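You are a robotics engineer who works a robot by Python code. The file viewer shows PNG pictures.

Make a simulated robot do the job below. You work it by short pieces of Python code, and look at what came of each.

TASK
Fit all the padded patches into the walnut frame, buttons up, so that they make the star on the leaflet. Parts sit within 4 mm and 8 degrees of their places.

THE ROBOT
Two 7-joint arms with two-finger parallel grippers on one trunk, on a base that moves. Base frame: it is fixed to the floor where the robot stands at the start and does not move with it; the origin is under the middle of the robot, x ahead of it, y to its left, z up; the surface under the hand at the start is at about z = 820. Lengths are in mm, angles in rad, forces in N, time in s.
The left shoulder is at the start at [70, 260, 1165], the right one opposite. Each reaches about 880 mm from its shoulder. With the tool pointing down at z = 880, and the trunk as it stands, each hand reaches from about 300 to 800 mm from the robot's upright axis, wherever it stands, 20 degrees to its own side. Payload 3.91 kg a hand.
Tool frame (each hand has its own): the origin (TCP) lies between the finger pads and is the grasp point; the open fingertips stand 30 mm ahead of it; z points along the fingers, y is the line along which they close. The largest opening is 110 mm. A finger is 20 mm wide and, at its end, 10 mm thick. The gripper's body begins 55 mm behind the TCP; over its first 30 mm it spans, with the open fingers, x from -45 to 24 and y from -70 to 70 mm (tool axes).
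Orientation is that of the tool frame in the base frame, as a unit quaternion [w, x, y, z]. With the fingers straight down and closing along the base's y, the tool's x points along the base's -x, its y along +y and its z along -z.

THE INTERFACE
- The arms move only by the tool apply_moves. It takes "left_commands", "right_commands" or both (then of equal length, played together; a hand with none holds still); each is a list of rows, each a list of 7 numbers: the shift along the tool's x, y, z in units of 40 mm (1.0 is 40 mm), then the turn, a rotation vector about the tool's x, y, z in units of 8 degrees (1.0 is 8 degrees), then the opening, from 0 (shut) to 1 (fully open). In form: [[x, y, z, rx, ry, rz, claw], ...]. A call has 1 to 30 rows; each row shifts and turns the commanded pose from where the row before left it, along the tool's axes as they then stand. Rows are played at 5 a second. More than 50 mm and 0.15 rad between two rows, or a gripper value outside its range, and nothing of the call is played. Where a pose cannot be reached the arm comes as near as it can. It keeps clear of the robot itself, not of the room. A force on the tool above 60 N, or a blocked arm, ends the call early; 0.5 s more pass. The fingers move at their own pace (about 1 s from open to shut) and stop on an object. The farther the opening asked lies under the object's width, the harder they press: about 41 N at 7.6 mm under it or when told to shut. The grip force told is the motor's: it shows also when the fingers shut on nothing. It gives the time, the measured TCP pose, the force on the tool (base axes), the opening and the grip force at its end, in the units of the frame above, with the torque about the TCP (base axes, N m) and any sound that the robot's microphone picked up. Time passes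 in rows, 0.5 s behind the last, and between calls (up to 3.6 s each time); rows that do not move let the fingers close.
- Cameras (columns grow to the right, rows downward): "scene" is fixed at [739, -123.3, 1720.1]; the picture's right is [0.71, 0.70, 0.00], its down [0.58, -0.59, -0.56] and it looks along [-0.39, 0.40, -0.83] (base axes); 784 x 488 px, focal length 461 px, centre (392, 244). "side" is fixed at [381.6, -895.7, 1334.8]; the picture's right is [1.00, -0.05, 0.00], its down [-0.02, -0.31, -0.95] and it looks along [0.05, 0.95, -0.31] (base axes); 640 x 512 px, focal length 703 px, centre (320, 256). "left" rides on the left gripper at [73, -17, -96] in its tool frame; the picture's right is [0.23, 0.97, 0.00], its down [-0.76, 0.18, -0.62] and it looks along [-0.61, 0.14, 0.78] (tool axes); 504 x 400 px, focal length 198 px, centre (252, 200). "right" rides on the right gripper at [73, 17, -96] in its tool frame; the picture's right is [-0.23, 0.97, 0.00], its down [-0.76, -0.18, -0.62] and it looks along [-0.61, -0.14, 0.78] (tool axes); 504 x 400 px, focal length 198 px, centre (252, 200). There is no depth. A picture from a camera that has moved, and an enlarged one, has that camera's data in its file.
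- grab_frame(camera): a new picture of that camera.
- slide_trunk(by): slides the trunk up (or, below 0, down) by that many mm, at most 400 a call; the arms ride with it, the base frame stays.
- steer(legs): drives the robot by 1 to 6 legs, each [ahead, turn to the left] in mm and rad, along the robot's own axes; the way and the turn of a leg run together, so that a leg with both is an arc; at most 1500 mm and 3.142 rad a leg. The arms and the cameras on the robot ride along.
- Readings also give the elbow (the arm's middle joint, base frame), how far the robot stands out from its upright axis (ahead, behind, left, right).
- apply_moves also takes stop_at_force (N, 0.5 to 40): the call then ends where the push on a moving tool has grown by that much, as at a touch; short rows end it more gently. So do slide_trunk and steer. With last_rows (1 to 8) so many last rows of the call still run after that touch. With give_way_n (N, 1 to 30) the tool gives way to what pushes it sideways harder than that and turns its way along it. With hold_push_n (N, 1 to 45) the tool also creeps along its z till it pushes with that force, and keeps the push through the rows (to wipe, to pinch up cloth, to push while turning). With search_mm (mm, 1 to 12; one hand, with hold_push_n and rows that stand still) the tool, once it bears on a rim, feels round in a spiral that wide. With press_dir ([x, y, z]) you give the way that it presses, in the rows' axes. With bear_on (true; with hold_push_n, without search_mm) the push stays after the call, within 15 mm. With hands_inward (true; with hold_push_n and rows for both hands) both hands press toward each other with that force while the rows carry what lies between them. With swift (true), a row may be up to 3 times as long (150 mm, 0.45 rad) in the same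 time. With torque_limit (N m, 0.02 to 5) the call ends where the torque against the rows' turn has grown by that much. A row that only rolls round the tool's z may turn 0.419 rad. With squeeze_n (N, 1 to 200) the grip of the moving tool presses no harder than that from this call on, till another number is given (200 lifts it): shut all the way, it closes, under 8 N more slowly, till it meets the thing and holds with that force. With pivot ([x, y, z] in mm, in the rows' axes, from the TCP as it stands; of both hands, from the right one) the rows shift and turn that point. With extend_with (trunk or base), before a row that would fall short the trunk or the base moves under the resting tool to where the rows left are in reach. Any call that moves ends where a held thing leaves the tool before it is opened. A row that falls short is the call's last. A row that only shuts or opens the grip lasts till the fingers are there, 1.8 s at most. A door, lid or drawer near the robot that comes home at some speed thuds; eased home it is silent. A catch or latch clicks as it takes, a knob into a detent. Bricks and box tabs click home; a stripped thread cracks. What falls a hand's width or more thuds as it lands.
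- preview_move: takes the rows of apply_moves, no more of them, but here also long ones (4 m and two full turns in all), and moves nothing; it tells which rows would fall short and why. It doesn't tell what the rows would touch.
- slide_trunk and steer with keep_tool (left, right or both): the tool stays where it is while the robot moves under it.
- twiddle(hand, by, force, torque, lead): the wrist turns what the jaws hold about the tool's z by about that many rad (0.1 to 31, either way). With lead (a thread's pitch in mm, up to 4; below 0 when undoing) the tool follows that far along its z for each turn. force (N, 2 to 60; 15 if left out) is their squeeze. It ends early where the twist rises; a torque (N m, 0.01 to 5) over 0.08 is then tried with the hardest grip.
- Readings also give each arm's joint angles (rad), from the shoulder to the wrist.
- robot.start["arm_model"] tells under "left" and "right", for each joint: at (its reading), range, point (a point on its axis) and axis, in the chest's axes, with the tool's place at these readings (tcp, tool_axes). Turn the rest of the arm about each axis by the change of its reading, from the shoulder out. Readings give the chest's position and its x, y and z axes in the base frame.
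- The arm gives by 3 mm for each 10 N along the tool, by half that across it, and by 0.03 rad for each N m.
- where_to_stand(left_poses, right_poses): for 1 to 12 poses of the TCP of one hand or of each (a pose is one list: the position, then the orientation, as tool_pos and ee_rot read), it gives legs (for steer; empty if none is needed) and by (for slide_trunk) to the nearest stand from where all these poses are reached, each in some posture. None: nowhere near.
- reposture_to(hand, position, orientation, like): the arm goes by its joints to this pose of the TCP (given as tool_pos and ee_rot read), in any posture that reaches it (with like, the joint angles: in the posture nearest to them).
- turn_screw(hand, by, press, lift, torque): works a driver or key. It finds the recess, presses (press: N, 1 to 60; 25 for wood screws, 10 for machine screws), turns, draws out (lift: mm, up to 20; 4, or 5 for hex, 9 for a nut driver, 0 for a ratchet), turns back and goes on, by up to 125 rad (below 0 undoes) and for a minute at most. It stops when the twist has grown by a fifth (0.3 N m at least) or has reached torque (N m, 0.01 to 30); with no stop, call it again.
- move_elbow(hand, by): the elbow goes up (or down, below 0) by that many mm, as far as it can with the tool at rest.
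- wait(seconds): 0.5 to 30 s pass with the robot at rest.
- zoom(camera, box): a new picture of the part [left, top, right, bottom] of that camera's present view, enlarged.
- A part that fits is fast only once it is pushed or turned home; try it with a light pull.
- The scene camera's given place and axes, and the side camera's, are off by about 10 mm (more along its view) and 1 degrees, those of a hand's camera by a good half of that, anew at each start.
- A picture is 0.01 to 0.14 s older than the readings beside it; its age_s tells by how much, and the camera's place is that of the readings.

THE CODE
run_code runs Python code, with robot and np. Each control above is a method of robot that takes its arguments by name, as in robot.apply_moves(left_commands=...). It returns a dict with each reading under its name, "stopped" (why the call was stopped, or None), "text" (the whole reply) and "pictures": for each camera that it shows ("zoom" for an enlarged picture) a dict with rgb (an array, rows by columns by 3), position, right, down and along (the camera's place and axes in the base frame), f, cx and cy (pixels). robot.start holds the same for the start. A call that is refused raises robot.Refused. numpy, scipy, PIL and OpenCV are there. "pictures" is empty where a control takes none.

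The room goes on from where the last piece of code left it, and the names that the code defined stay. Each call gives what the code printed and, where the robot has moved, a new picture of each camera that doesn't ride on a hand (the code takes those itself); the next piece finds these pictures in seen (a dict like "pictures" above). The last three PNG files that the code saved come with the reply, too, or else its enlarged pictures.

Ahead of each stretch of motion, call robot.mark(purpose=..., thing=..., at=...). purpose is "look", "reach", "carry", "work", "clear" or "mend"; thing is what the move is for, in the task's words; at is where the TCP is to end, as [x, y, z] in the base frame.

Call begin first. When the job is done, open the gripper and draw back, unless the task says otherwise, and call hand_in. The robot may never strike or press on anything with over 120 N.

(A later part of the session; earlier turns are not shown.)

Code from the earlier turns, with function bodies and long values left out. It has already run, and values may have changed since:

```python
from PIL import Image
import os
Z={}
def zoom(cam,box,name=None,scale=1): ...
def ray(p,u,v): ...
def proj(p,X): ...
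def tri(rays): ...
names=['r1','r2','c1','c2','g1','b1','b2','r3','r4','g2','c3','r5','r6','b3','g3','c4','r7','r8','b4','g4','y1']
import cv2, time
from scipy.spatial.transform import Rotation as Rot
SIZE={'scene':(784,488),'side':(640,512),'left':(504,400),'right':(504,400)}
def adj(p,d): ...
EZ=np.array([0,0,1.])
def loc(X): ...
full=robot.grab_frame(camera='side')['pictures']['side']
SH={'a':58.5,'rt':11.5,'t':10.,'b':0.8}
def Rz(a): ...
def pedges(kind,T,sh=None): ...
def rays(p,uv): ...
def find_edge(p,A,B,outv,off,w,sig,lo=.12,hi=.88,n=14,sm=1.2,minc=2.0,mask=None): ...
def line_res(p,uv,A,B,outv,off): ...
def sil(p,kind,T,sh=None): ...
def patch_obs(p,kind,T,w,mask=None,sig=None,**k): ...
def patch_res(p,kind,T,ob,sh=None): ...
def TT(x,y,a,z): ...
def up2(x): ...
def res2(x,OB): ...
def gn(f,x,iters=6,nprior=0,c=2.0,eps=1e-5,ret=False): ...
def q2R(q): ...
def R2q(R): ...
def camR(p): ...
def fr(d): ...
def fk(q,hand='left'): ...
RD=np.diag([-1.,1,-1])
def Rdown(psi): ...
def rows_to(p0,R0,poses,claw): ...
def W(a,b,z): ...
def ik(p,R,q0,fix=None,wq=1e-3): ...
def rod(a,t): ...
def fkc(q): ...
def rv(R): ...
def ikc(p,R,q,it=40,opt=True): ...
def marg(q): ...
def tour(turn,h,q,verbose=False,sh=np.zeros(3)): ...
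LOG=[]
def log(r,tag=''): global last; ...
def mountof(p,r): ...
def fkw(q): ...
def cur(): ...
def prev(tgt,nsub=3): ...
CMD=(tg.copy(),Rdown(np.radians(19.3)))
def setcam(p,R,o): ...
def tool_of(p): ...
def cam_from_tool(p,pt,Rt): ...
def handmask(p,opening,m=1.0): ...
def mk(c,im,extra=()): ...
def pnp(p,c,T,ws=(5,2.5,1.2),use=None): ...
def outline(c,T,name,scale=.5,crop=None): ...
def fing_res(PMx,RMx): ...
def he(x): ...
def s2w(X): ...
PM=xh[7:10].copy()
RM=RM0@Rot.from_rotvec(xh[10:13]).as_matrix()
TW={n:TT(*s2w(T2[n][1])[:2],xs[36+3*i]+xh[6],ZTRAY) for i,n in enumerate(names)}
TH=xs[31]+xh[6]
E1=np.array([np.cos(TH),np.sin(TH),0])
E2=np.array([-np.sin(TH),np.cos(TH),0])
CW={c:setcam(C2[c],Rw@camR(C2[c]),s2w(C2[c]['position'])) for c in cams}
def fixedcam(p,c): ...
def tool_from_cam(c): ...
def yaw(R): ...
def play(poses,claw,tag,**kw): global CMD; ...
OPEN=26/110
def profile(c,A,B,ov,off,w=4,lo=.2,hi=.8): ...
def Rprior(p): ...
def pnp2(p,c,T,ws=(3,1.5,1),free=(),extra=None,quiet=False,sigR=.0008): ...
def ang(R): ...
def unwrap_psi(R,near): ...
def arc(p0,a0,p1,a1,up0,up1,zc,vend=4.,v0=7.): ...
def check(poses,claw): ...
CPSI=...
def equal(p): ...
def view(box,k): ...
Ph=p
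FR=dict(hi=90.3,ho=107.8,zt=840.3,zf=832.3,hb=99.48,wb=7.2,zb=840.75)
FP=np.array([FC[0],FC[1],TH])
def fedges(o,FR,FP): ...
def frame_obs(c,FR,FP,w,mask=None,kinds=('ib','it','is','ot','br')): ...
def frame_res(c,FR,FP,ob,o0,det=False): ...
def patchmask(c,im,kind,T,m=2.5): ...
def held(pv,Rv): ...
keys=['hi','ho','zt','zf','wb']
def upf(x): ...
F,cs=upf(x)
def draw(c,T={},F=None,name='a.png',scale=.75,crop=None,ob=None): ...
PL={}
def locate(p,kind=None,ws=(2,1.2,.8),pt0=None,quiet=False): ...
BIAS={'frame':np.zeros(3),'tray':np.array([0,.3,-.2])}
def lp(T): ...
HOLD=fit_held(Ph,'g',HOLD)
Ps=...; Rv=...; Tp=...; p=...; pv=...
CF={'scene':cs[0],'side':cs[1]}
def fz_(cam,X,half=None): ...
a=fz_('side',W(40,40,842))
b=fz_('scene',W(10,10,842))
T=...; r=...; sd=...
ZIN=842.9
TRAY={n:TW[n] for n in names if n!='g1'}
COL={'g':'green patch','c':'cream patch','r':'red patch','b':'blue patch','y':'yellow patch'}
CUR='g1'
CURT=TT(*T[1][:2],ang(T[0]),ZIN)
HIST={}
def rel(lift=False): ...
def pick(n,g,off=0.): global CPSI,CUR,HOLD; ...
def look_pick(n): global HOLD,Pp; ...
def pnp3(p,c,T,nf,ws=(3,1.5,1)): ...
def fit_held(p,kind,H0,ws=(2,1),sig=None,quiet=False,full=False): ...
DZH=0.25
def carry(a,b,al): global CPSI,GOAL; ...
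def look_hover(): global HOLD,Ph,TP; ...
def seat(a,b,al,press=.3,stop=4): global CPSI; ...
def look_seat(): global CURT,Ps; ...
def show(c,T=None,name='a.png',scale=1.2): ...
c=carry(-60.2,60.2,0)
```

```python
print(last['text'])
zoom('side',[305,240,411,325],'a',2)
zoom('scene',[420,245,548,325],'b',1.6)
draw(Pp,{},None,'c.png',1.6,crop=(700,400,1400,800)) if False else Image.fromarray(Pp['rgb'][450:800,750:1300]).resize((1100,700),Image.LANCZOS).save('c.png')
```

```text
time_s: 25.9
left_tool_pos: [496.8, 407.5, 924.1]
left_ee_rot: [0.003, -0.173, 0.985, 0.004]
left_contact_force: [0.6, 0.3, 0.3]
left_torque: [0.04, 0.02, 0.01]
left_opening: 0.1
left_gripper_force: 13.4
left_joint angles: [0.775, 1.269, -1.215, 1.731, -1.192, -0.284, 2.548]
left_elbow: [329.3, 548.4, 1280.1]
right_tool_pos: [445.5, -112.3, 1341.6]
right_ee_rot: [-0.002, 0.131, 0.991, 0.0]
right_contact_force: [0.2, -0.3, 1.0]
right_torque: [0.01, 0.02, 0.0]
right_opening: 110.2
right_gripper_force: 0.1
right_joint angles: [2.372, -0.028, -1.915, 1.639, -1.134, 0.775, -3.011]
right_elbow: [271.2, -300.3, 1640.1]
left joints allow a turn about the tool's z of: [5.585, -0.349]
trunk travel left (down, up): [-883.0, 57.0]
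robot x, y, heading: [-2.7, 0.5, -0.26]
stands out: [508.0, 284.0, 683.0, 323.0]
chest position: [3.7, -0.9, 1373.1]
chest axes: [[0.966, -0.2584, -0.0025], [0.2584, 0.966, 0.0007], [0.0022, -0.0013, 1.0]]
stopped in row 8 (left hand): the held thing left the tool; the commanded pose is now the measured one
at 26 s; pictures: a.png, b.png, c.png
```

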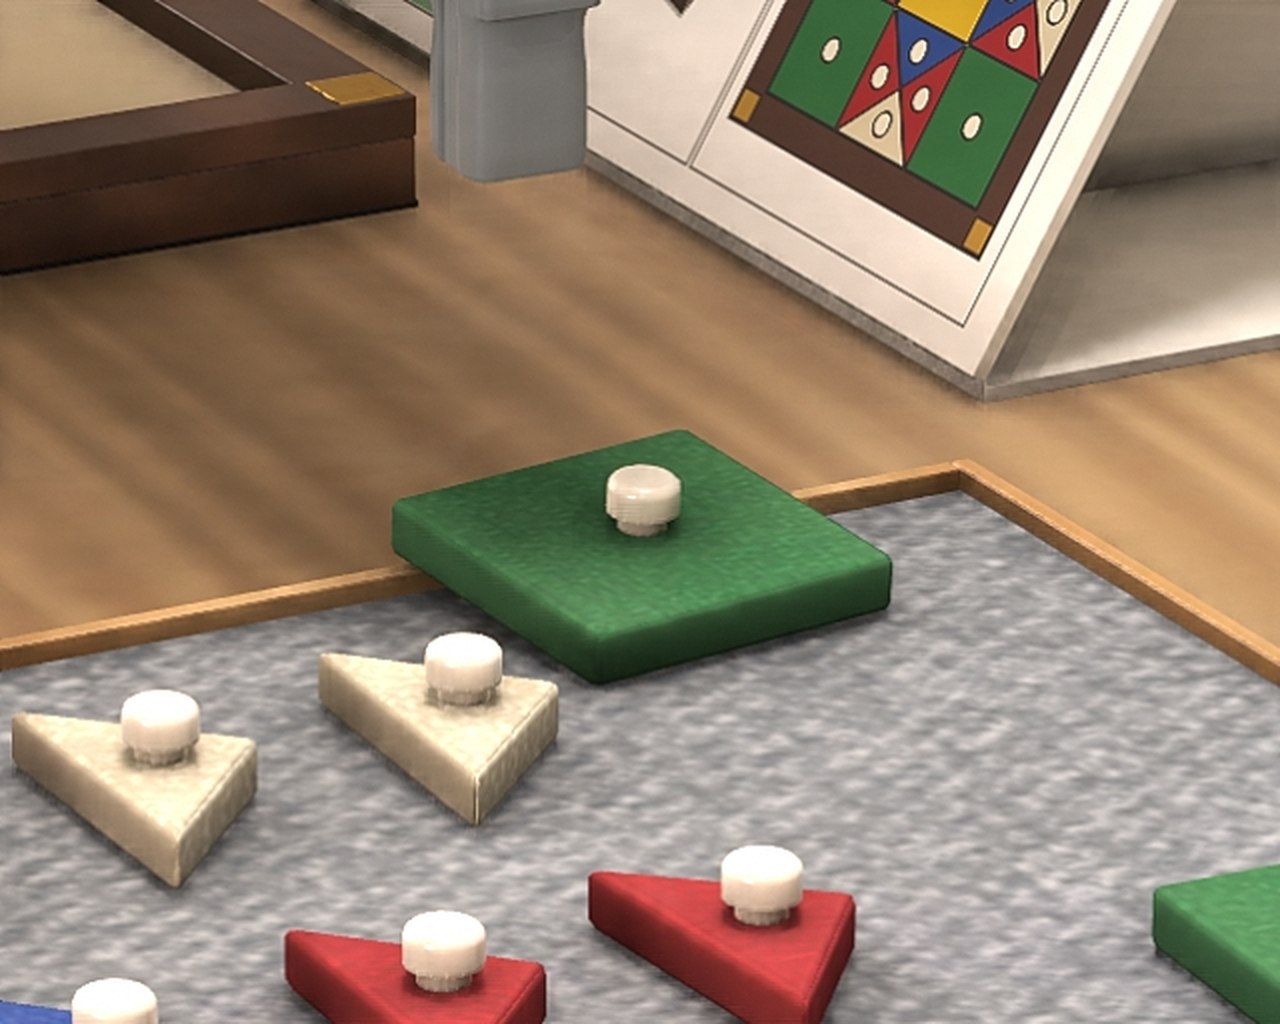

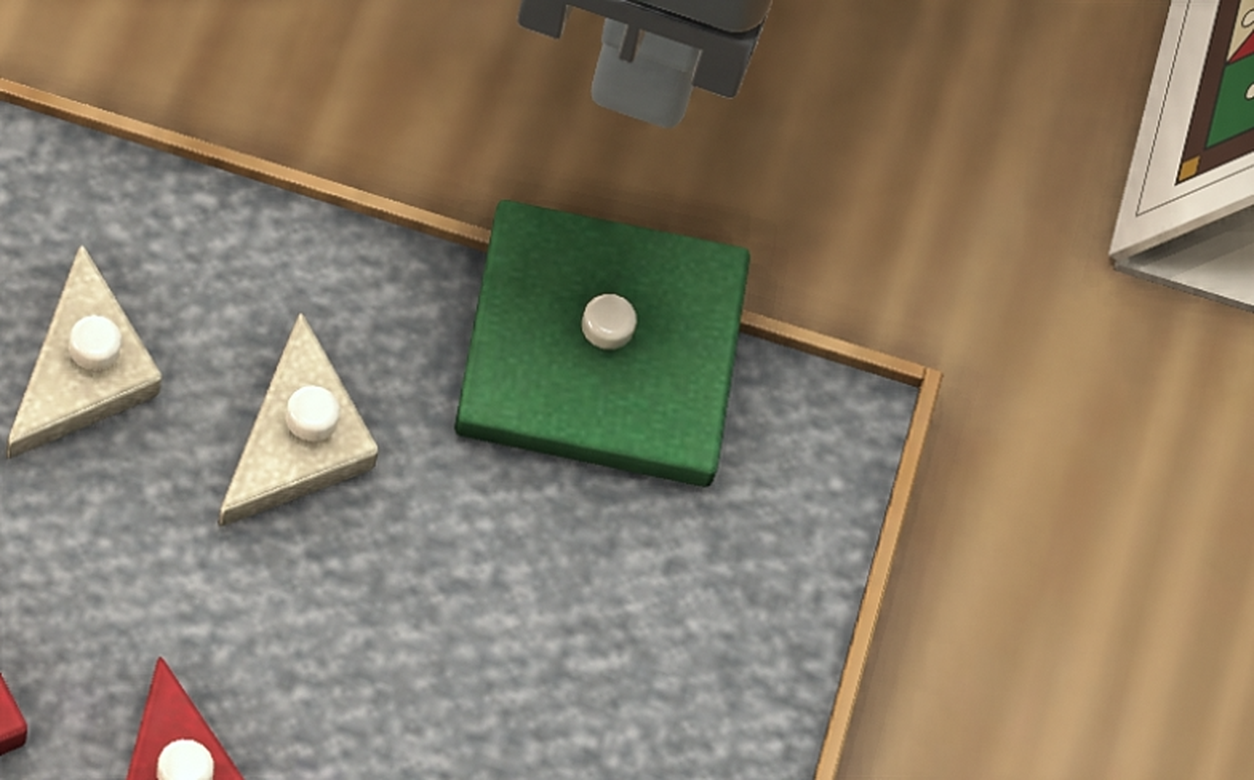

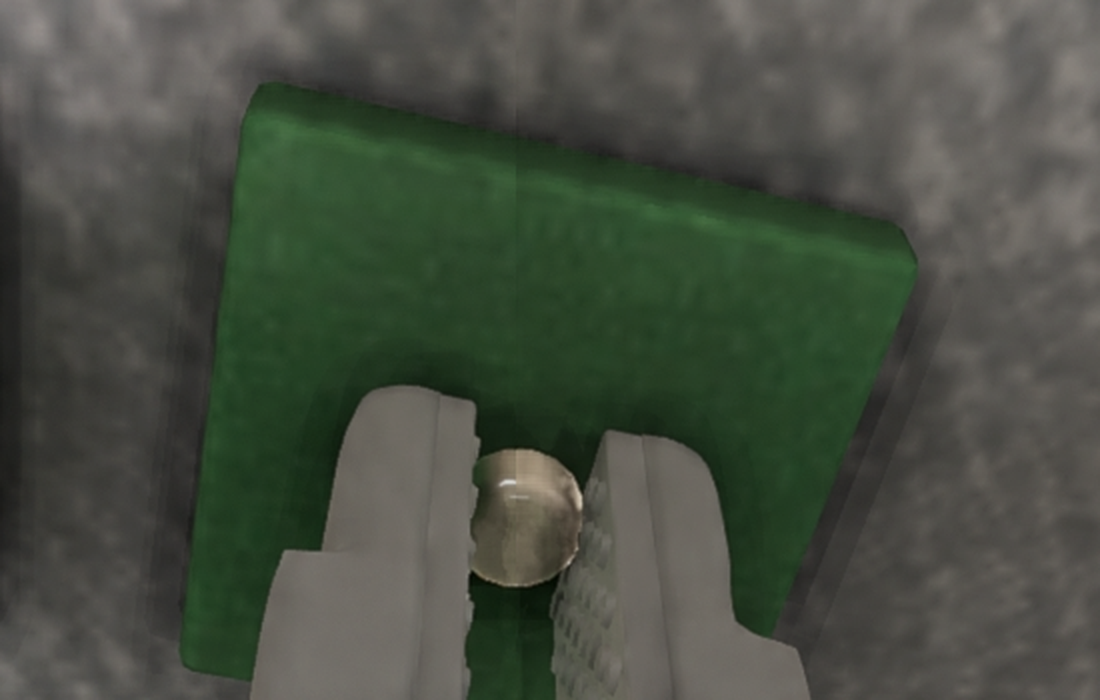

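```python
print('pick picture of g2:');fit_held(Pp,'g',HOLD,full=True)
a=fixedcam(Z['a'],'side');b=fixedcam(Z['b'],'scene')
p=view([0,0,504,300],4);Pm=p
pt_,Rt_=tool_of(p);print('reported',pt_,np.degrees(yaw(Rt_)),np.degrees(Rt_[:2,2]))
X,e=tri([ray(a,644/2,478/2),ray(b,609/1.6,318/1.6)]);print('button top',X,e)
for n,ua,ub in (('c2',(464,646),(313,409)),('c1',(160,705),(95,338))):
    Y,e=tri([ray(a,ua[0]/2,ua[1]/2),ray(b,ub[0]/1.6,ub[1]/1.6)]);print(n,Y-TW[n][1],e)
c=cam_from_tool(p,pt_,Rt_)
c,_=pnp2(p,c,{n:t for n,t in TRAY.items() if np.linalg.norm(t[1]-pt_)<330},ws=(3,1.5,1))
pv,Rv=tool_from_cam(c);print('seen',pv,np.degrees(yaw(Rv)),np.degrees(Rv[:2,2]))
T0=(Rz(TH+np.radians(4))@Rot.from_rotvec([np.radians(7),0,0]).as_matrix(),None);T0=(T0[0],X-9.5*T0[0][:,2]);T=T0
mm=mk(c,handmask(p,0,2))
for w in(4,2,1):
    O=[(a,patch_obs(a,'g',T,w,n=20)),(b,patch_obs(b,'g',T,w,n=20)),(c,patch_obs(c,'g',T,w,n=20,mask=mm))]
    Tn=lambda d:(Rot.from_rotvec(d[3:]).as_matrix()@T0[0],T0[1]+d[:3])
    d,r,sd=gn(lambda d:np.concatenate([patch_res(cc,'g',Tn(d),o)/(.2*w) for cc,o in O]),np.zeros(6),4,ret=True);T=Tn(d)
print(lp(T),T[1],np.median(np.abs(r))*.2,'button along normal',T[0].T@(X-T[1]));TG2=T
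draw(c,{**TRAY,'g2':T},None,'a.png',.7);os.remove('b.png');os.remove('c.png')
```

```text
pick picture of g2:
held [17, 30, 30] med 0.014 shift [ 0.2  -0.01 -0.59] [ 0.07  0.18 -0.1 ]
reported [496.49 407.44 924.55] 19.871031528596536 [0.11 0.39]
button top [515.1  382.28 848.18] [np.float64(0.16087575492363093), np.float64(0.16087575492371584)]
c2 [ 0.29 -0.73  8.64] [np.float64(0.165349359832705), np.float64(0.16534935983262164)]
c1 [ 0.4  -0.72  8.48] [np.float64(0.18539811249518381), np.float64(0.1853981124950271)]
pnp n 122 med 0.097 dR [-0.05 -0.13 -0.06] {'c2': 42, 'r4': 36, 'g3': 38}
seen [495.36 408.88 924.85] 19.837444701489286 [0.22 0.3 ]
[  40.26 -320.73  839.17    6.8     1.57   -4.3 ] [514.76 383.98 839.17] 0.056343238848075794 button along normal [-0.43 -0.93  9.11]
at 26 s; pictures: a.png
```

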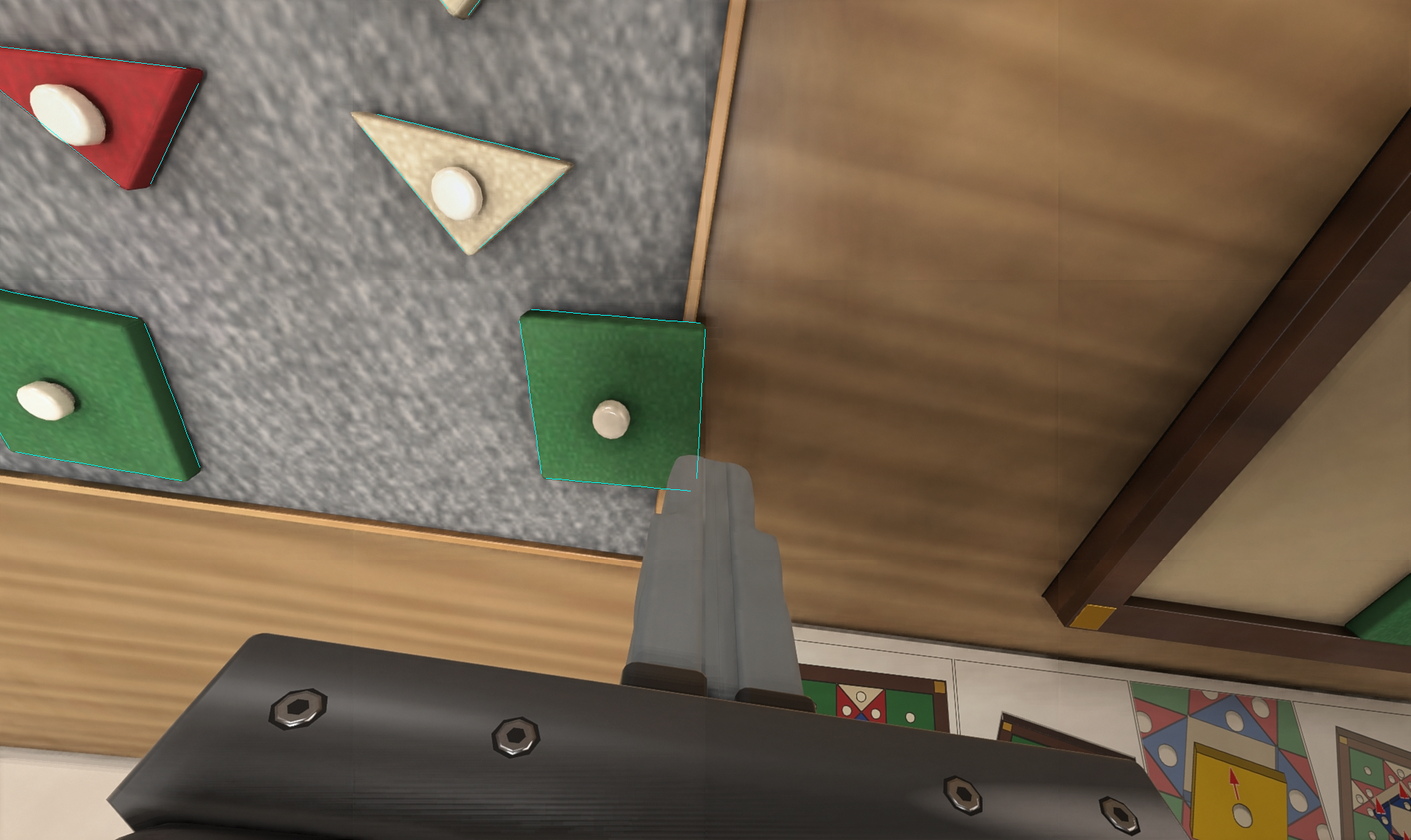

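```python
from scipy.spatial.transform import Slerp
CMD=((pv+pt_)/2,Rot.from_matrix([Rv,Rt_]).mean().as_matrix())
Rg=TG2[0]@RD;tgt=TG2[1]-Rg[:,2]*31.4
above=tgt-Rg[:,2]*20
sl=Slerp([0,1],Rot.from_matrix([CMD[1],Rg]))
P=[CMD[0]+(above-CMD[0])*[a,a,b] for a,b in((.2,.1),(.55,.35),(.85,.7),(1,1))]+[tgt-Rg[:,2]*k for k in(11,4,0)]
poses=[(p_,sl(s_).as_matrix()) for p_,s_ in zip(P,[.2,.55,.85,1,1,1,1])]
assert check(poses,OPEN)
robot.mark(purpose='mend',thing='green patch',at=tgt.round(1).tolist())
r=play(poses,OPEN,'to g2 again')
p=view([126,100,378,300],4)
print(np.degrees(rv(CMD[1].T@tool_of(p)[1])))
H=fit_held(p,'g',(RD.T,np.array([0,0,31.4])),ws=(3,1.5,1),full=True);print(H[1])
draw(setcam(p,RM,PM),{'g':H},None,'a.png',1)
u,v=proj(fixedcam(full,'side'),tgt-[0,0,25]).astype(int);zoom('side',[u-50,v-40,u+50,v+40],'b',1.5)
```

```text
to g2 again t 27.8 stop None p [514.3, 381.3, 870.5] psi 29.55 tilt [-1.66  4.06] F [0.2, -0.4, 0.3] open 26.0 0.0 q [ 0.77  1.08 -1.24  1.53 -1.22 -0.38  2.69]
   TEXT: ["left joints allow a turn about the tool's z of: [5.934, -0.349]"]
[0.12 0.28 0.02]
held [14, 12, 30, 16] med 0.014 shift [-0.18 -0.16  0.08] [ 0.21 -0.05  0.01]
[-0.18 -0.16 31.48]
at 28 s; pictures: scene, side, a.png, b.png
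```

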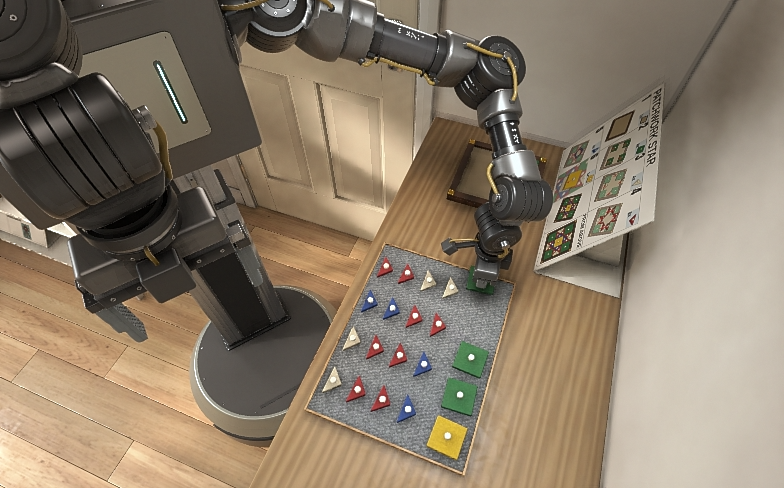

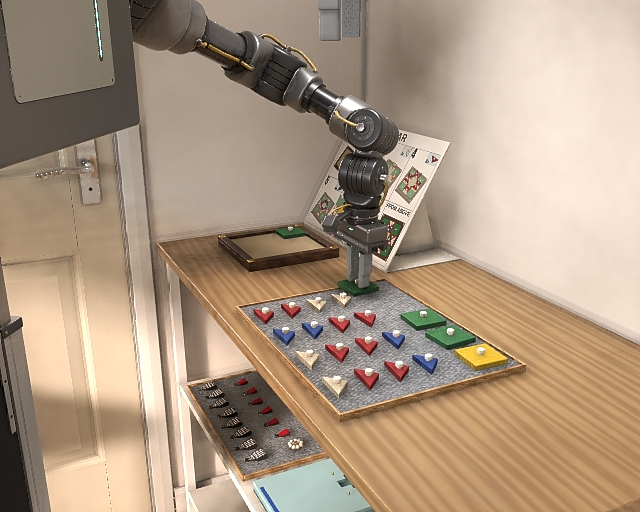

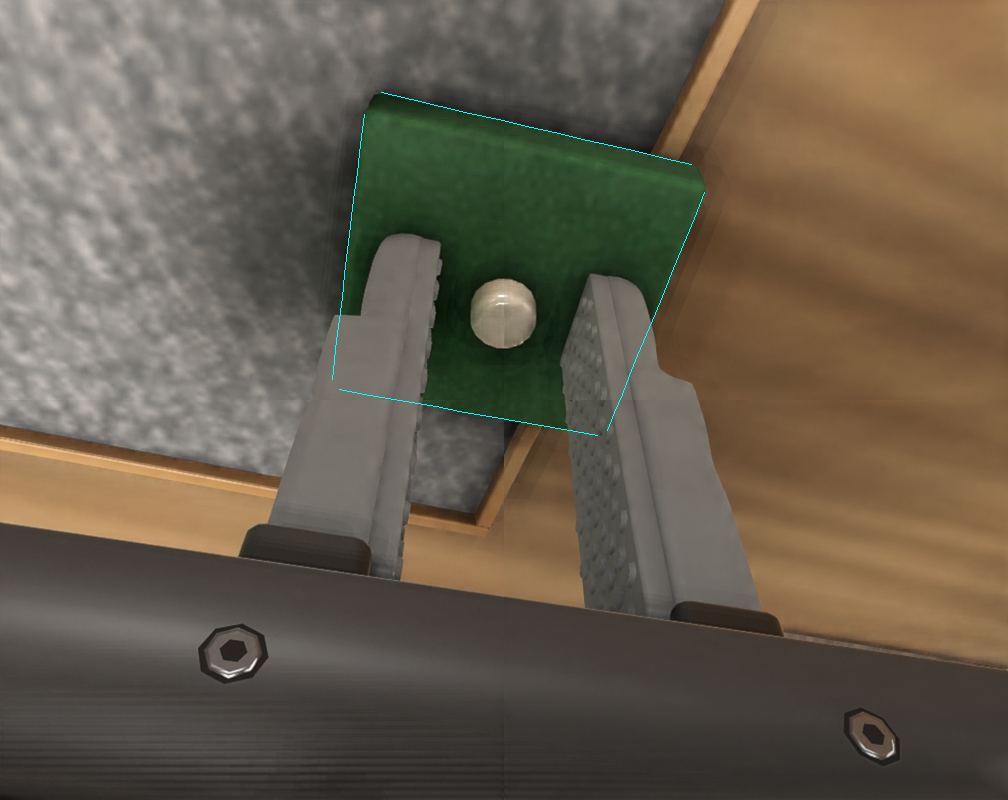

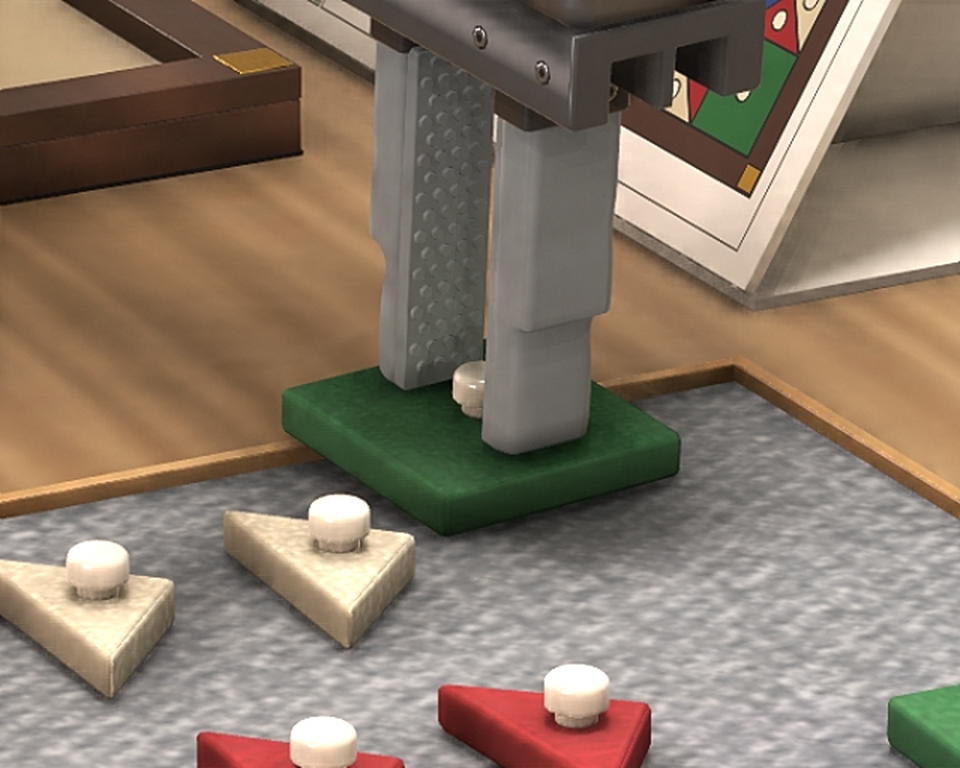

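```python
def arc(p0,a0,p1,a1,up0,up1,zc,vend=4.,v0=6.,vmax=45,acc=8,dec=6):
    p0=np.array(p0,float);p1=np.array(p1,float);D=np.linalg.norm((p1-p0)[:2]);u=np.r_[(p1-p0)[:2]/D,0]
    A=p0+[0,0,up0];B=p1+[0,0,up1];zc=max(zc,A[2],B[2]);Ac=np.r_[A[:2],zc];Bc=np.r_[B[:2],zc];L=min(90,D/2)
    t=np.linspace(0,1,120)[:,None]
    bez=lambda a,b,c:(1-t)**2*a+2*t*(1-t)*b+t**2*c
    P=np.vstack([p0+(A-p0)*t,bez(A,Ac,Ac+u*L),Ac+u*L+(Bc-Ac-2*u*L)*t,bez(Bc-u*L,Bc,B),B+(p1-B)*t])
    h=np.clip((P-p0)@u/D,0,1);ps=a0+(a1-a0)*h
    ds=np.linalg.norm(np.diff(P,axis=0),axis=1);dp=np.abs(np.diff(ps))
    de=np.maximum(ds,dp*vmax/.146);s=np.r_[0,np.cumsum(de)];sm=(s[1:]+s[:-1])/2
    v=np.minimum(vmax,np.minimum(np.sqrt(v0**2+2*acc*sm),np.sqrt(vend**2+2*dec*(s[-1]-sm))))
    T=np.r_[0,np.cumsum(de/v)]+np.arange(len(s))*1e-9;N=int(np.ceil(T[-1]));tt=np.linspace(0,T[-1],N+1)[1:]
    Q=np.stack([np.interp(tt,T,P[:,k]) for k in range(3)],1);aa=np.interp(tt,T,ps)
    return [(q,Rdown(a)) for q,a in zip(Q,aa)]
def carry(a,b,al):
    global CPSI,GOAL
    n=CUR;GOAL=(a,b,al)
    now=(ang(Rdown(CPSI)@HOLD[0])-TH+np.pi)%(2*np.pi)-np.pi;psi=CPSI+(np.radians(al)-now)
    R=Rdown(psi);goal=W(a,b,ZIN+15)-R@HOLD[1]-BIAS['frame']
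    poses=arc(CMD[0],CPSI,goal,psi,19,12,912,vmax=40,acc=6)
    e=Rot.from_matrix(Rdown(CPSI).T@CMD[1]).as_rotvec()
    poses=[(p,R_@Rot.from_rotvec(e*np.clip(1-(i-1)/5,0,1)).as_matrix()) for i,(p,R_) in enumerate(poses)]
    assert len(poses)<=30,len(poses)
    assert check(poses,0)
    robot.mark(purpose='carry',thing=COL[n[0]],at=(goal-[0,0,15]).round(1).tolist())
    r=play(poses,0,'carry '+n);CPSI=psi;TRAY.pop(n,None)
    assert r['stopped'] is None
    print('elbow',loc(r['left_elbow']).round(0))
    return look_hover()
r=play([(CMD[0]+CMD[1][:,2]*.7,CMD[1]),(CMD[0]+CMD[1][:,2]*.7,CMD[1])],[OPEN,0],'grip g2',squeeze_n=20)
CPSI=yaw(CMD[1]);CUR='g2'
p=view([126,100,378,300],4);H=fit_held(p,'g',H,full=True);print(H[1],np.degrees(rv(RD@H[0])))
HOLD=(H[0],H[1]*(1+.6/127)-PM*.6/127);HOLD=fit_held(p,'g',(Rot.from_rotvec([0,0,rv(H[0]@RD)[2]]).as_matrix()@RD,HOLD[1]));HIST['g2']=dict(H=HOLD);print(HOLD[1])
if H[1][2]<31.7:
    c=carry(-60.2,60.2,0)
    H=fit_held(Ph,'g',HOLD,full=True);print(H[1])
    draw(c,{**PL,'g2':TP},FR,crop=(200,0,1800,900),scale=.8)
```

```text
grip g2 t 29.0 stop None p [514.6, 381.7, 870.2] psi 29.55 tilt [-1.66  4.06] F [-0.8, -0.8, 0.9] open 10.5 21.0 q [ 0.77  1.08 -1.24  1.52 -1.22 -0.37  2.69]
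   TEXT: ["left joints allow a turn about the tool's z of: [5.934, -0.349]"]
held [17, 30, 30] med 0.012 shift [ 0.55  0.21 -0.25] [-0.31  0.28 -0.07]
[ 0.37  0.05 31.23] [0.1  0.23 0.06]
held [17, 30, 30] med 0.078 shift [ 0.15 -0.05 -0.  ] [-0.    0.    0.12]
[ 0.17  0.08 31.83]
carry g2 t 32.9 stop None p [274.1, 694.6, 889.2] psi 22.96 tilt [-0.11 -0.02] F [-0.4, -0.5, 0.3] open 10.5 21.1 q [ 0.3   1.65 -1.77  1.42 -0.11  0.23  2.19]
   TEXT: ["left joints allow a turn about the tool's z of: [5.236, -0.698]"]
elbow [-142.   -8. 1371.]
held [17, 30, 30] med 0.085 shift [ 0.02  0.03 -0.  ] [-0.    0.   -0.03]
locate {'ot1': 4, 'br1': 8, 'is2': 18, 'br2': 11, 'ib3': 14, 'it3': 20, 'ot3': 16, 'br3': 4} med 0.116 dR [-0.08 -0.06 -0.02] sd [0.19 0.13 0.12]
hover [-61.87  60.31 857.25   0.21   0.16   0.01] bias [-1.47 -0.55 -0.4 ]
held [17, 30, 30] med 0.01 shift [ 0.31 -0.   -0.92] [ 0.03  0.14 -0.13]
[ 0.5   0.11 31.16]
at 33 s; pictures: scene, side, a.png
```

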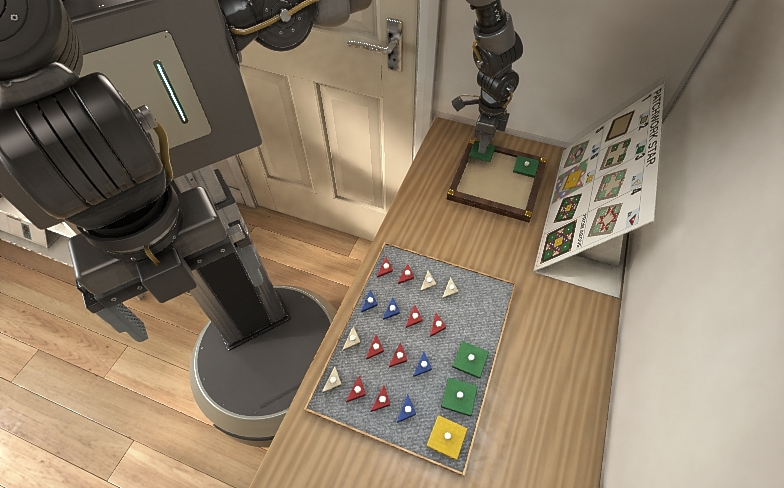

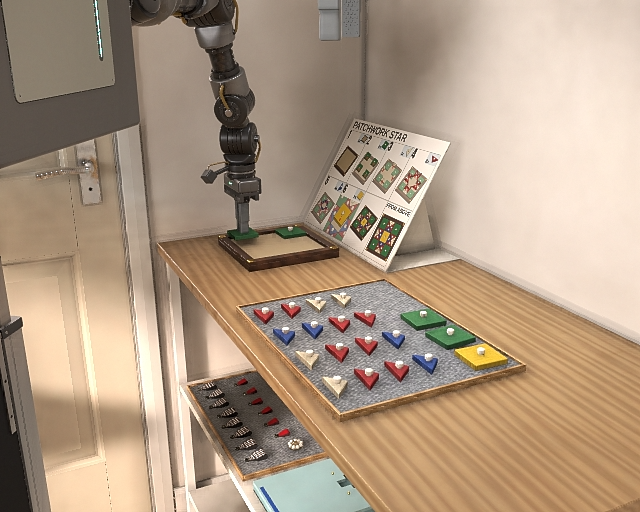

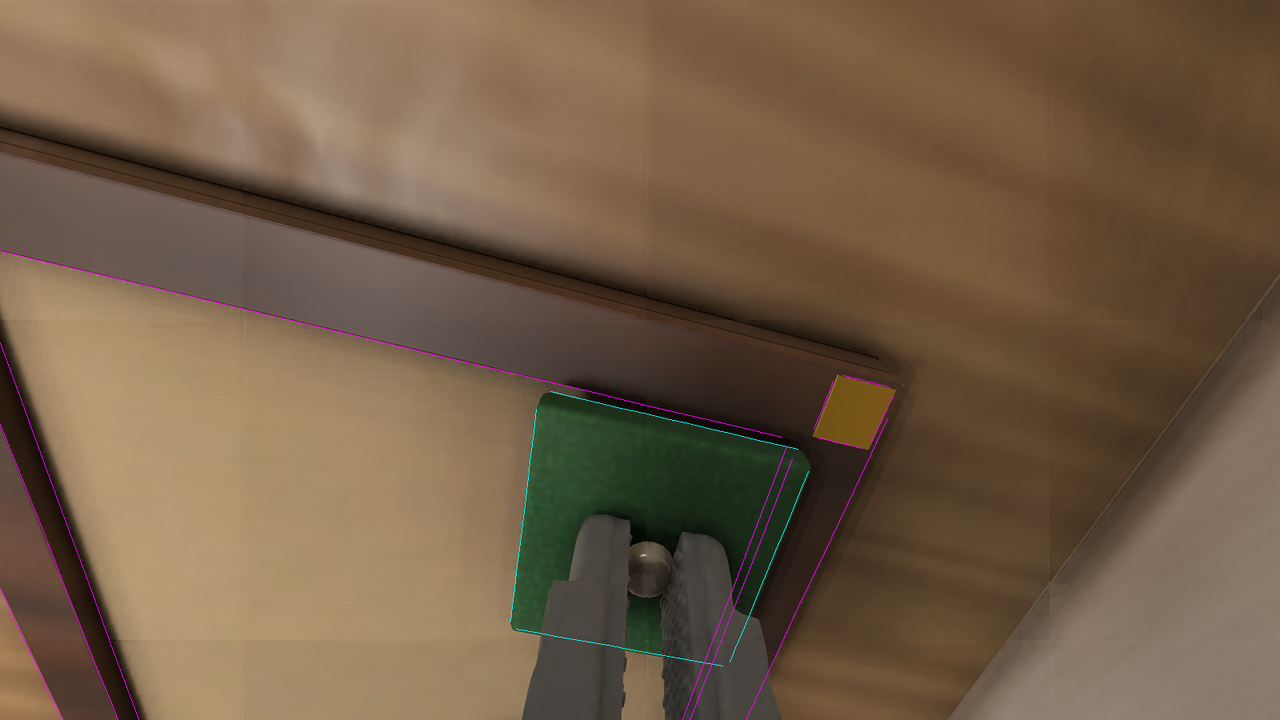

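```python
def cross(c,kind,T0,p,w0=1.5):
    a=fz_('side',T0[1]);b=fz_('scene',T0[1]);T=T0
    pv,Rv=tool_from_cam(c);h=p['rd']['left_opening']/2
    def fm(cam):
        im=np.zeros(cam['rgb'].shape[:2],np.uint8)
        for bx in ([[-11.5,11.5],[-h-11.5,h+11.5],[0,31.5]],[[-12,12],[-h-18,h+18],[-55,8]],[[-47,26],[-72,72],[-300,-50]],[[20,100],[-50,20],[-150,-70]]):
            X=np.array([[x,y,z] for x in bx[0] for y in bx[1] for z in bx[2]],float)@Rv.T+pv
            cv2.fillConvexPoly(im,cv2.convexHull(np.round(proj(cam,X)).astype(np.int32)),1)
        return mk(cam,im>0)
    ma,mb,mc=fm(a),fm(b),mk(c,handmask(p,2*h,1.5))
    for w in(w0,1):
        O=[(a,patch_obs(a,kind,T,w,n=16,mask=ma)),(b,patch_obs(b,kind,T,w,n=16,mask=mb)),(c,patch_obs(c,kind,T,min(w,1),n=16,mask=mc))]
        Tn=lambda d:(Rz(d[3])@T0[0],T0[1]+d[:3])
        d,r,sd=gn(lambda d:np.concatenate([patch_res(cc,kind,Tn(d),o)/.2 for cc,o in O]+[d/[1,1,1,.02]]),np.zeros(4),3,nprior=4,ret=True);T=Tn(d)
    print('cross',lp(T)[:4],[sum(len(u[2]) for u in o) for _,o in O],[float(np.median(np.abs(patch_res(cc,kind,T,o))).round(2)) for cc,o in O if o])
    return T
Tx=cross(c,'g',TP,Ph)
if np.linalg.norm(Tx[1]-TP[1])<.8:
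    TP=(TP[0],(TP[1]+Tx[1])/2)
    c=seat(-60.2,60.2,0,press=.2)
    Tx=cross(c,'g',CURT,Ps)
    show(c,{'g2':CURT})
```

```text
cross [-61.73  60.24 857.33   0.14] [53, 46, 41] [0.05, 0.15, 0.15]
corr [  1.6   -0.07 -14.59] -0.21 8
seat t 34.8 stop None p [276.4, 696.4, 875.6] psi 22.96 tilt [-0.11 -0.02] F [-0.2, -0.4, -0.2] open 10.5 21.3 q [ 0.3   1.61 -1.78  1.37 -0.1   0.24  2.2 ]
   TEXT: ["left joints allow a turn about the tool's z of: [5.236, -0.698]"]
held [17, 17, 30] med 0.07 shift [-0.18 -0.03 -0.  ] [-0.01  0.    0.09]
locate {'br1': 8, 'is2': 19, 'br2': 8, 'ib3': 18, 'it3': 17, 'ot3': 9} med 0.087 dR [-0.03 -0.   -0.07] sd [0.19 0.13 0.13]
seated [-59.14  60.24 843.01   0.16   0.15  -0.12] bias [-0.62 -0.22 -0.06]
  if flat on the floor [-59.08  60.26   0.16]
cross [-59.3   60.32 843.46   0.14] [37, 46, 36] [0.17, 0.12, 0.09]
at 35 s; pictures: scene, side, a.png
```

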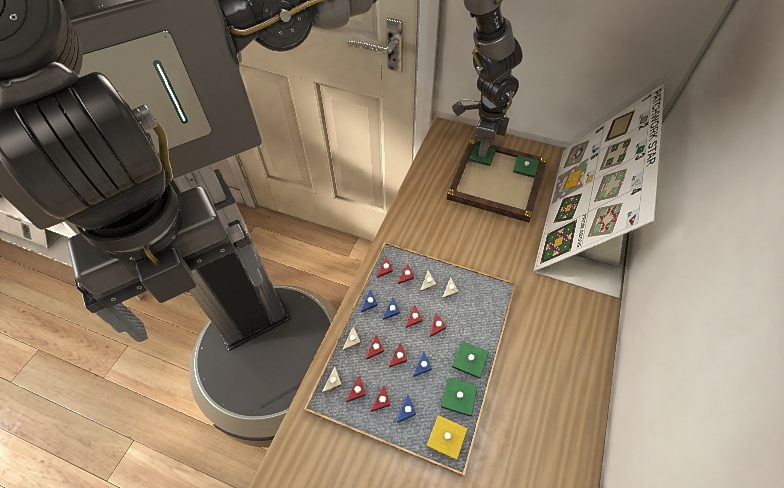

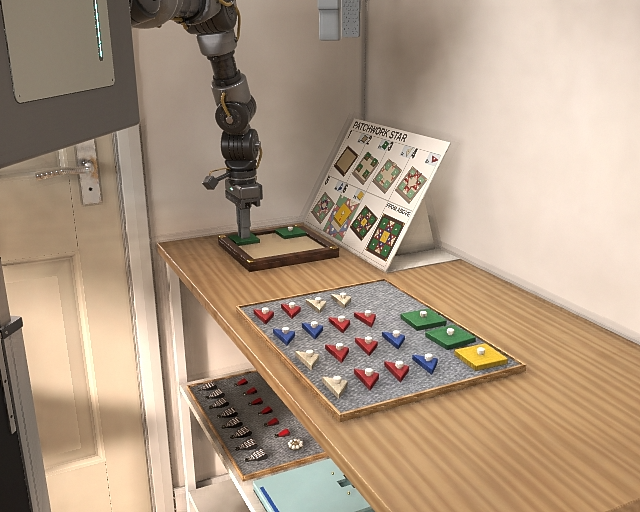

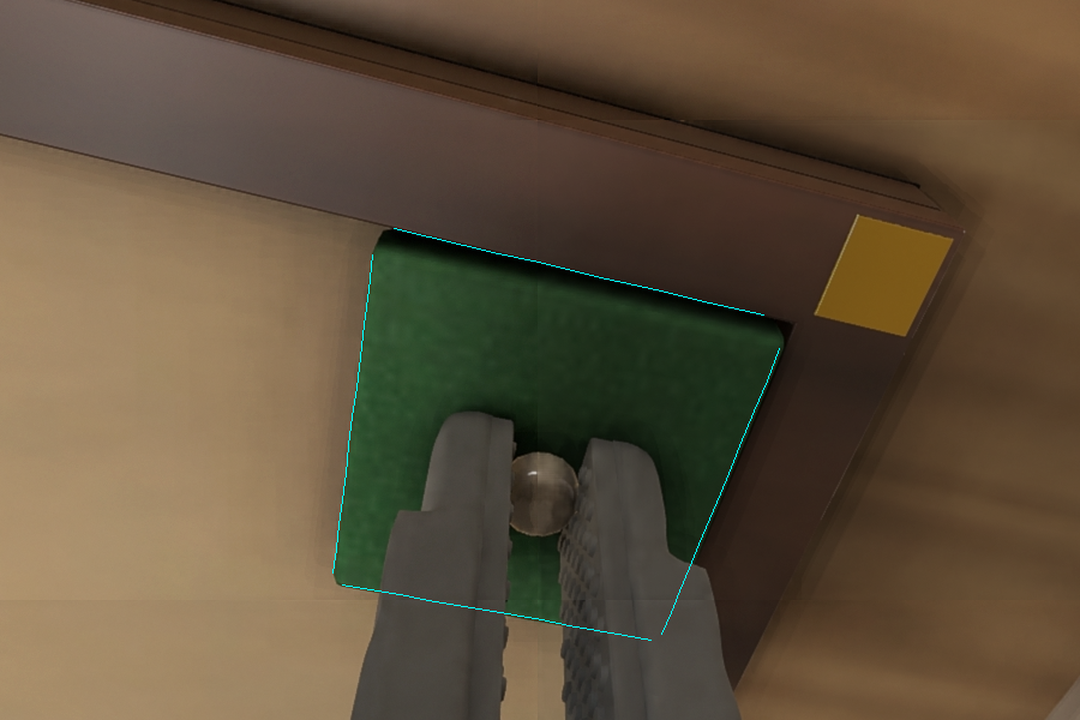

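```python
def nudge(da,db,dz=0,dal=0):
    global CPSI
    d=da*E1+db*E2+dz*EZ
    robot.mark(purpose='carry',thing=COL[CUR[0]],at=(CMD[0]+d).round(1).tolist())
    CPSI+=np.radians(dal)
    play([(CMD[0]+d,Rz(np.radians(dal))@CMD[1])],0,'ease home')
    return look_seat()
c=nudge(-1.0,0,-.6)
Tx=cross(c,'g',CURT,Ps)
show(c,{'g2':CURT},scale=.8)
for t_,r in LOG[-6:]: print(t_,r['left_joint angles'],r['chest position'],r['chest axes'][2])
```

```text
ease home t 35.3 stop None p [274.5, 694.7, 874.7] psi 22.96 tilt [0. 0.] F [0.9, 0.7, -0.5] open 10.5 21.2 q [ 0.3   1.61 -1.78  1.37 -0.09  0.23  2.2 ]
   TEXT: ["left joints allow a turn about the tool's z of: [5.236, -0.698]"]
held [17, 30] med 0.122 shift [-0.01 -0.02 -0.  ] [-0.01  0.    0.1 ]
locate {'ot1': 5, 'br1': 8, 'is2': 18, 'br2': 8, 'ib3': 15, 'it3': 17, 'ot3': 9} med 0.103 dR [-0.05 -0.03 -0.01] sd [0.19 0.13 0.12]
seated [-60.76  59.79 842.48   0.15   0.06  -0.1 ] bias [-0.9  -0.81  0.01]
  if flat on the floor [-61.    59.73   0.15]
cross [-60.65  59.77 842.87   0.18] [37, 46, 25] [0.11, 0.09, 0.05]
carry g2 [0.775, 1.269, -1.215, 1.731, -1.192, -0.284, 2.548] [3.7, -0.9, 1373.1] [0.0022, -0.0013, 1.0]
to g2 again [0.768, 1.079, -1.236, 1.531, -1.222, -0.375, 2.691] [1.3, -1.1, 1373.0] [0.0004, 0.0, 1.0]
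grip g2 [0.768, 1.077, -1.236, 1.525, -1.22, -0.372, 2.688] [1.0, -1.0, 1373.0] [0.0002, 0.0001, 1.0]
carry g2 [0.305, 1.653, -1.772, 1.415, -0.112, 0.232, 2.192] [1.2, -0.7, 1373.2] [0.0003, 0.0003, 1.0]
seat [0.298, 1.611, -1.778, 1.368, -0.098, 0.239, 2.203] [1.1, -0.8, 1373.2] [0.0002, 0.0003, 1.0]
ease home [0.297, 1.613, -1.78, 1.374, -0.093, 0.234, 2.204] [1.1, -0.8, 1373.2] [0.0002, 0.0003, 1.0]
at 35 s; pictures: scene, side, a.png
```

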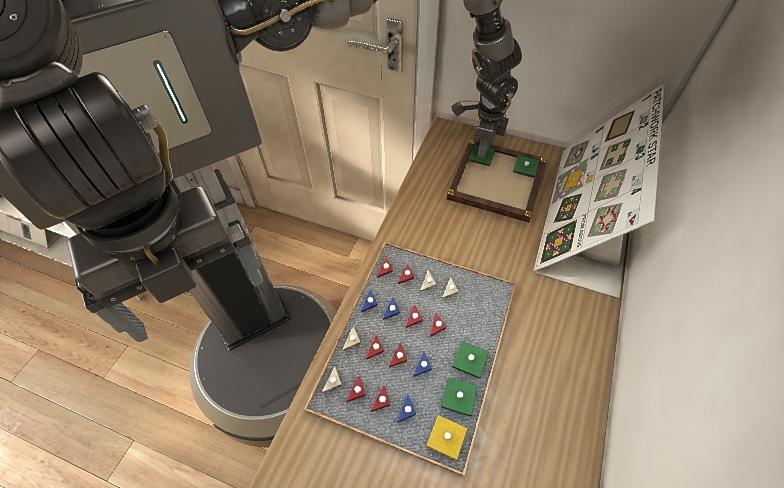

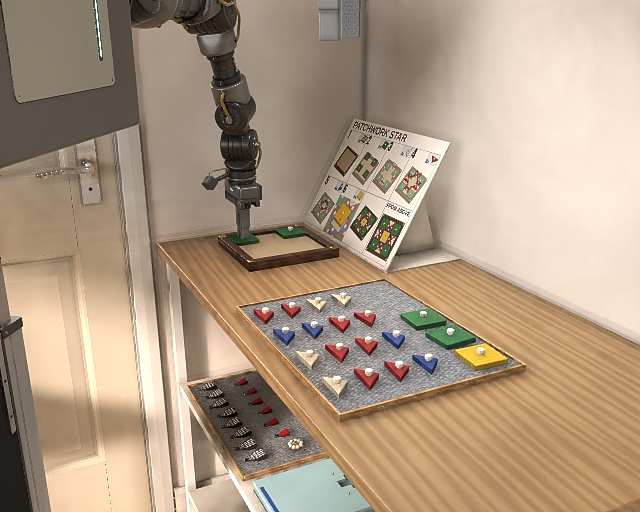

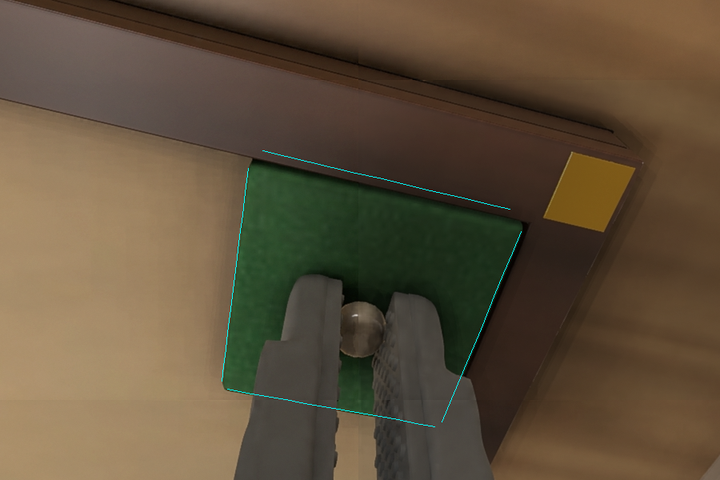

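```python
CURT=TT(*Tx[1][:2],ang(Tx[0]),ZIN)
BIAS['tray']=np.array([-.3,.4,.4]);BIAS['frame']=np.array([-.5,-.2,.2]);DZH=0.
def tray_look(n,box=[0,0,504,200]):
    global Pp
    p=view(box,4);Pp=p
    c,Tn=pnp3(p,cam_from_tool(p,CMD[0]+BIAS['tray'],tool_of(p)[1]),TRAY,n)
    pv,Rv=tool_from_cam(c);H=(Rv.T@Tn[n][0],Rv.T@(Tn[n][1]-pv))
    print('  bias',pv-CMD[0],'moved',Tn[n][1]-TRAY[n][1],np.degrees(ang(Tn[n][0])-ang(TRAY[n][0])).round(2),'in hand',H[1])
    return c,Tn,H,pv
def reach(n,g,off=0.):
    global CPSI,CUR,OFF
    T=TRAY[n];psi=ang(T[0])+np.radians(g);R=Rdown(psi);OFF=off
    tgt=T[1]+[0,0,31.6]-R[:,0]*off;goal=tgt-BIAS['tray']
    poses=arc(CMD[0],CPSI,goal,psi,12,14,908,vend=2.5,dec=5)
    assert len(poses)<=30,len(poses)
    assert check(poses,OPEN)
    robot.mark(purpose='reach',thing=COL[n[0]],at=tgt.round(1).tolist())
    r=play(poses,OPEN,'reach '+n);CPSI=psi;CUR=n
    assert r['stopped'] is None
    return tray_look(n)
def grip(H):
    global HOLD
    n=CUR;e=H[1]-[OFF,0,31.6];assert np.abs(e).max()<4
    d=np.array([e[0] if abs(e[0])>(1 if OFF else 2) else 0,e[1] if abs(e[1])>1.5 else 0,e[2] if e[2]>.4 else 0])
    P=(CMD[0]+CMD[1]@d,CMD[1])
    r=play([P,P],[OPEN,0],'grip',squeeze_n=20) if np.any(d) else play([P],[0],'grip',squeeze_n=20)
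    assert r['stopped'] is None and 7.5<r['left_opening']<12.5
    c,Tn,HOLD,pv=tray_look(n);HIST[n]=dict(tb=pv-CMD[0],psi=CPSI,H=HOLD)
    assert HOLD[1][2]<32.5
    return c,Tn
def look_hover():
    global HOLD,Ph,TP
    n=CUR;p=view([0,0,504,300],4);Ph=p
    HOLD=fit_held(p,n[0],HIST[n]['H'])
    c=locate(p,n[0]);pv,Rv=tool_from_cam(c);TP=held(pv,Rv);print('hover',lp(TP),'bias',pv-CMD[0]);HIST[n]['hb']=pv-CMD[0]
    Tx=cross(c,n[0],TP,p);HIST[n]['x']=Tx[1]-TP[1]
    if np.linalg.norm(Tx[1]-TP[1])<1: TP=(TP[0],(TP[1]+Tx[1])/2)
    return c
def carry(a,b,al,free=(0,0)):
    global CPSI,GOAL
    n=CUR;GOAL=(a,b,al,free)
    now=(ang(Rdown(CPSI)@HOLD[0])-TH+np.pi)%(2*np.pi)-np.pi;psi=CPSI+(np.radians(al)-now)
    R=Rdown(psi);goal=W(a+free[0],b+free[1],ZIN+13.5)-R@HOLD[1]-BIAS['frame']
    poses=arc(CMD[0],CPSI,goal,psi,19,13,912,vmax=40,acc=6,vend=2,dec=5)
    assert len(poses)<=30,len(poses)
    assert check(poses,0)
    robot.mark(purpose='carry',thing=COL[n[0]],at=(goal-[0,0,13.5]).round(1).tolist())
    r=play(poses,0,'carry '+n);CPSI=psi;TRAY.pop(n,None)
    assert r['stopped'] is None
    print('elbow',loc(r['left_elbow']).round(0))
    return look_hover()
def seat(press=.2,stop=4,gain=.75):
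    global CPSI
    a,b,al,free=GOAL
    Tp=TP;da=(TH+np.radians(al)-ang(Tp[0])+np.pi)%(2*np.pi)-np.pi
    if abs(da)<np.radians(.3): da=0
    fv=free[0]*E1+free[1]*E2
    e=(W(a,b,0)+fv-Tp[1])*[1,1,0]*gain;dz=Tp[1][2]-(ZIN-press);assert np.linalg.norm(e)<3 and 11<dz<16
    hv=HOLD[1];base=CMD[0]+CMD[1]@hv
    n1=7;poses=[]
    for i in range(n1):
        s=min(1,(i+1)/1.);z=dz*[.08,.23,.40,.57,.73,.88,1][i];k=np.clip((i-2)/3,0,1)
        R=Rz(da*s)@CMD[1];poses.append((base+e*s-fv*k-[0,0,z]-R@hv,R))
    print('corr',e@np.array([E1,E2]).T,np.degrees(da).round(2),dz.round(1))
    CPSI+=da
    r=play(poses,0,'seat',stop_at_force=stop)
    c=look_seat()
    return c
def look_seat():
    global CURT,Ps,TS
    n=CUR;p=view([0,0,504,300],4);Ps=p
    fit_held(p,n[0],HOLD,ws=(1.,.7));c=locate(p,n[0]);pv,Rv=tool_from_cam(c);T=held(pv,Rv);print('seated',lp(T),'bias',pv-CMD[0])
    Tx=cross(c,n[0],T,p,1.);TS=(T[0],(T[1]+Tx[1])/2)
    CURT=TT(*TS[1][:2],ang(T[0]),ZIN);print('  error',lp(TS)[:3]-[GOAL[0],GOAL[1],ZIN]);HIST[n]['sb']=pv-CMD[0]
    return c
rel()
c,Tn,H,pv=reach('g3',0)
c,Tn=grip(H)
c=carry(60.4,-60.4,0,free=(-1,1))
draw(c,{**PL,CUR:TP},FR,crop=(400,0,2016,900),scale=.7)
```

```text
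let go t 35.9 stop None p [274.2, 695.4, 874.4] psi 22.60 tilt [ 0.02 -0.11] F [0.4, -0.2, 0.2] open 26.0 0.0 q [ 0.29  1.61 -1.78  1.37 -0.08  0.24  2.2 ]
   TEXT: ["left joints allow a turn about the tool's z of: [5.236, -0.698]"]
reach g3 t 40.5 stop None p [611.9, 221.1, 868.7] psi 20.15 tilt [0.11 0.02] F [-0.7, 0.0, -0.7] open 26.0 0.0 q [ 1.    0.68 -1.36  1.18 -1.24 -0.33  2.58]
   TEXT: ["left joints allow a turn about the tool's z of: [6.109, -0.524]"]
pnp med 0.132 dR [ 0.02 -0.01  0.01] {'c2': 12, 'r4': 36, 'b3': 19, 'g3': 57, 'g4': 48, 'y1': 30}
  bias [-1.14 -0.52  1.18] moved [-0.14 -0.07  0.  ] -0.1 in hand [-0.92  0.62 32.38]
grip t 41.9 stop None p [612.1, 221.1, 868.2] psi 20.15 tilt [0.11 0.02] F [-1.2, -0.1, 1.1] open 10.4 20.9 q [ 1.    0.68 -1.36  1.17 -1.24 -0.33  2.58]
   TEXT: ["left joints allow a turn about the tool's z of: [6.109, -0.524]"]
pnp med 0.112 dR [ 0.02 -0.02  0.01] {'c2': 12, 'r4': 36, 'b3': 19, 'g3': 76, 'g4': 48, 'y1': 29}
  bias [-0.87 -0.54  1.4 ] moved [-0.09 -0.73  0.  ] -0.28 in hand [-0.51  0.06 31.82]
carry g3 t 46.1 stop None p [430.8, 632.9, 887.8] psi 23.65 tilt [ 0.25 -0.07] F [-0.3, 0.5, -0.9] open 10.4 20.5 q [ 0.5   1.48 -1.35  1.28 -0.73  0.14  2.09]
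   TEXT: ["left joints allow a turn about the tool's z of: [5.061, -0.873]"]
elbow [-108.  -40. 1320.]
held [16, 30, 30] med 0.06 shift [ 0.05 -0.04 -0.  ] [-0.    0.   -0.02]
locate {'ib0': 5, 'it0': 4, 'ot0': 16, 'br0': 16, 'ib1': 10, 'it1': 9, 'ot1': 16, 'br1': 8, 'ib3': 3, 'ot3': 19, 'br3': 4} med 0.031 dR [ 0.02  0.01 -0.  ] sd [0.17 0.14 0.13]
hover [ 59.12 -59.26 856.12   0.27  -0.21   0.06] bias [-0.93 -0.07 -0.08]
cross [ 59.21 -59.16 856.41   0.51] [50, 42, 41] [0.05, 0.14, 0.15]
at 46 s; pictures: scene, side, a.png
```

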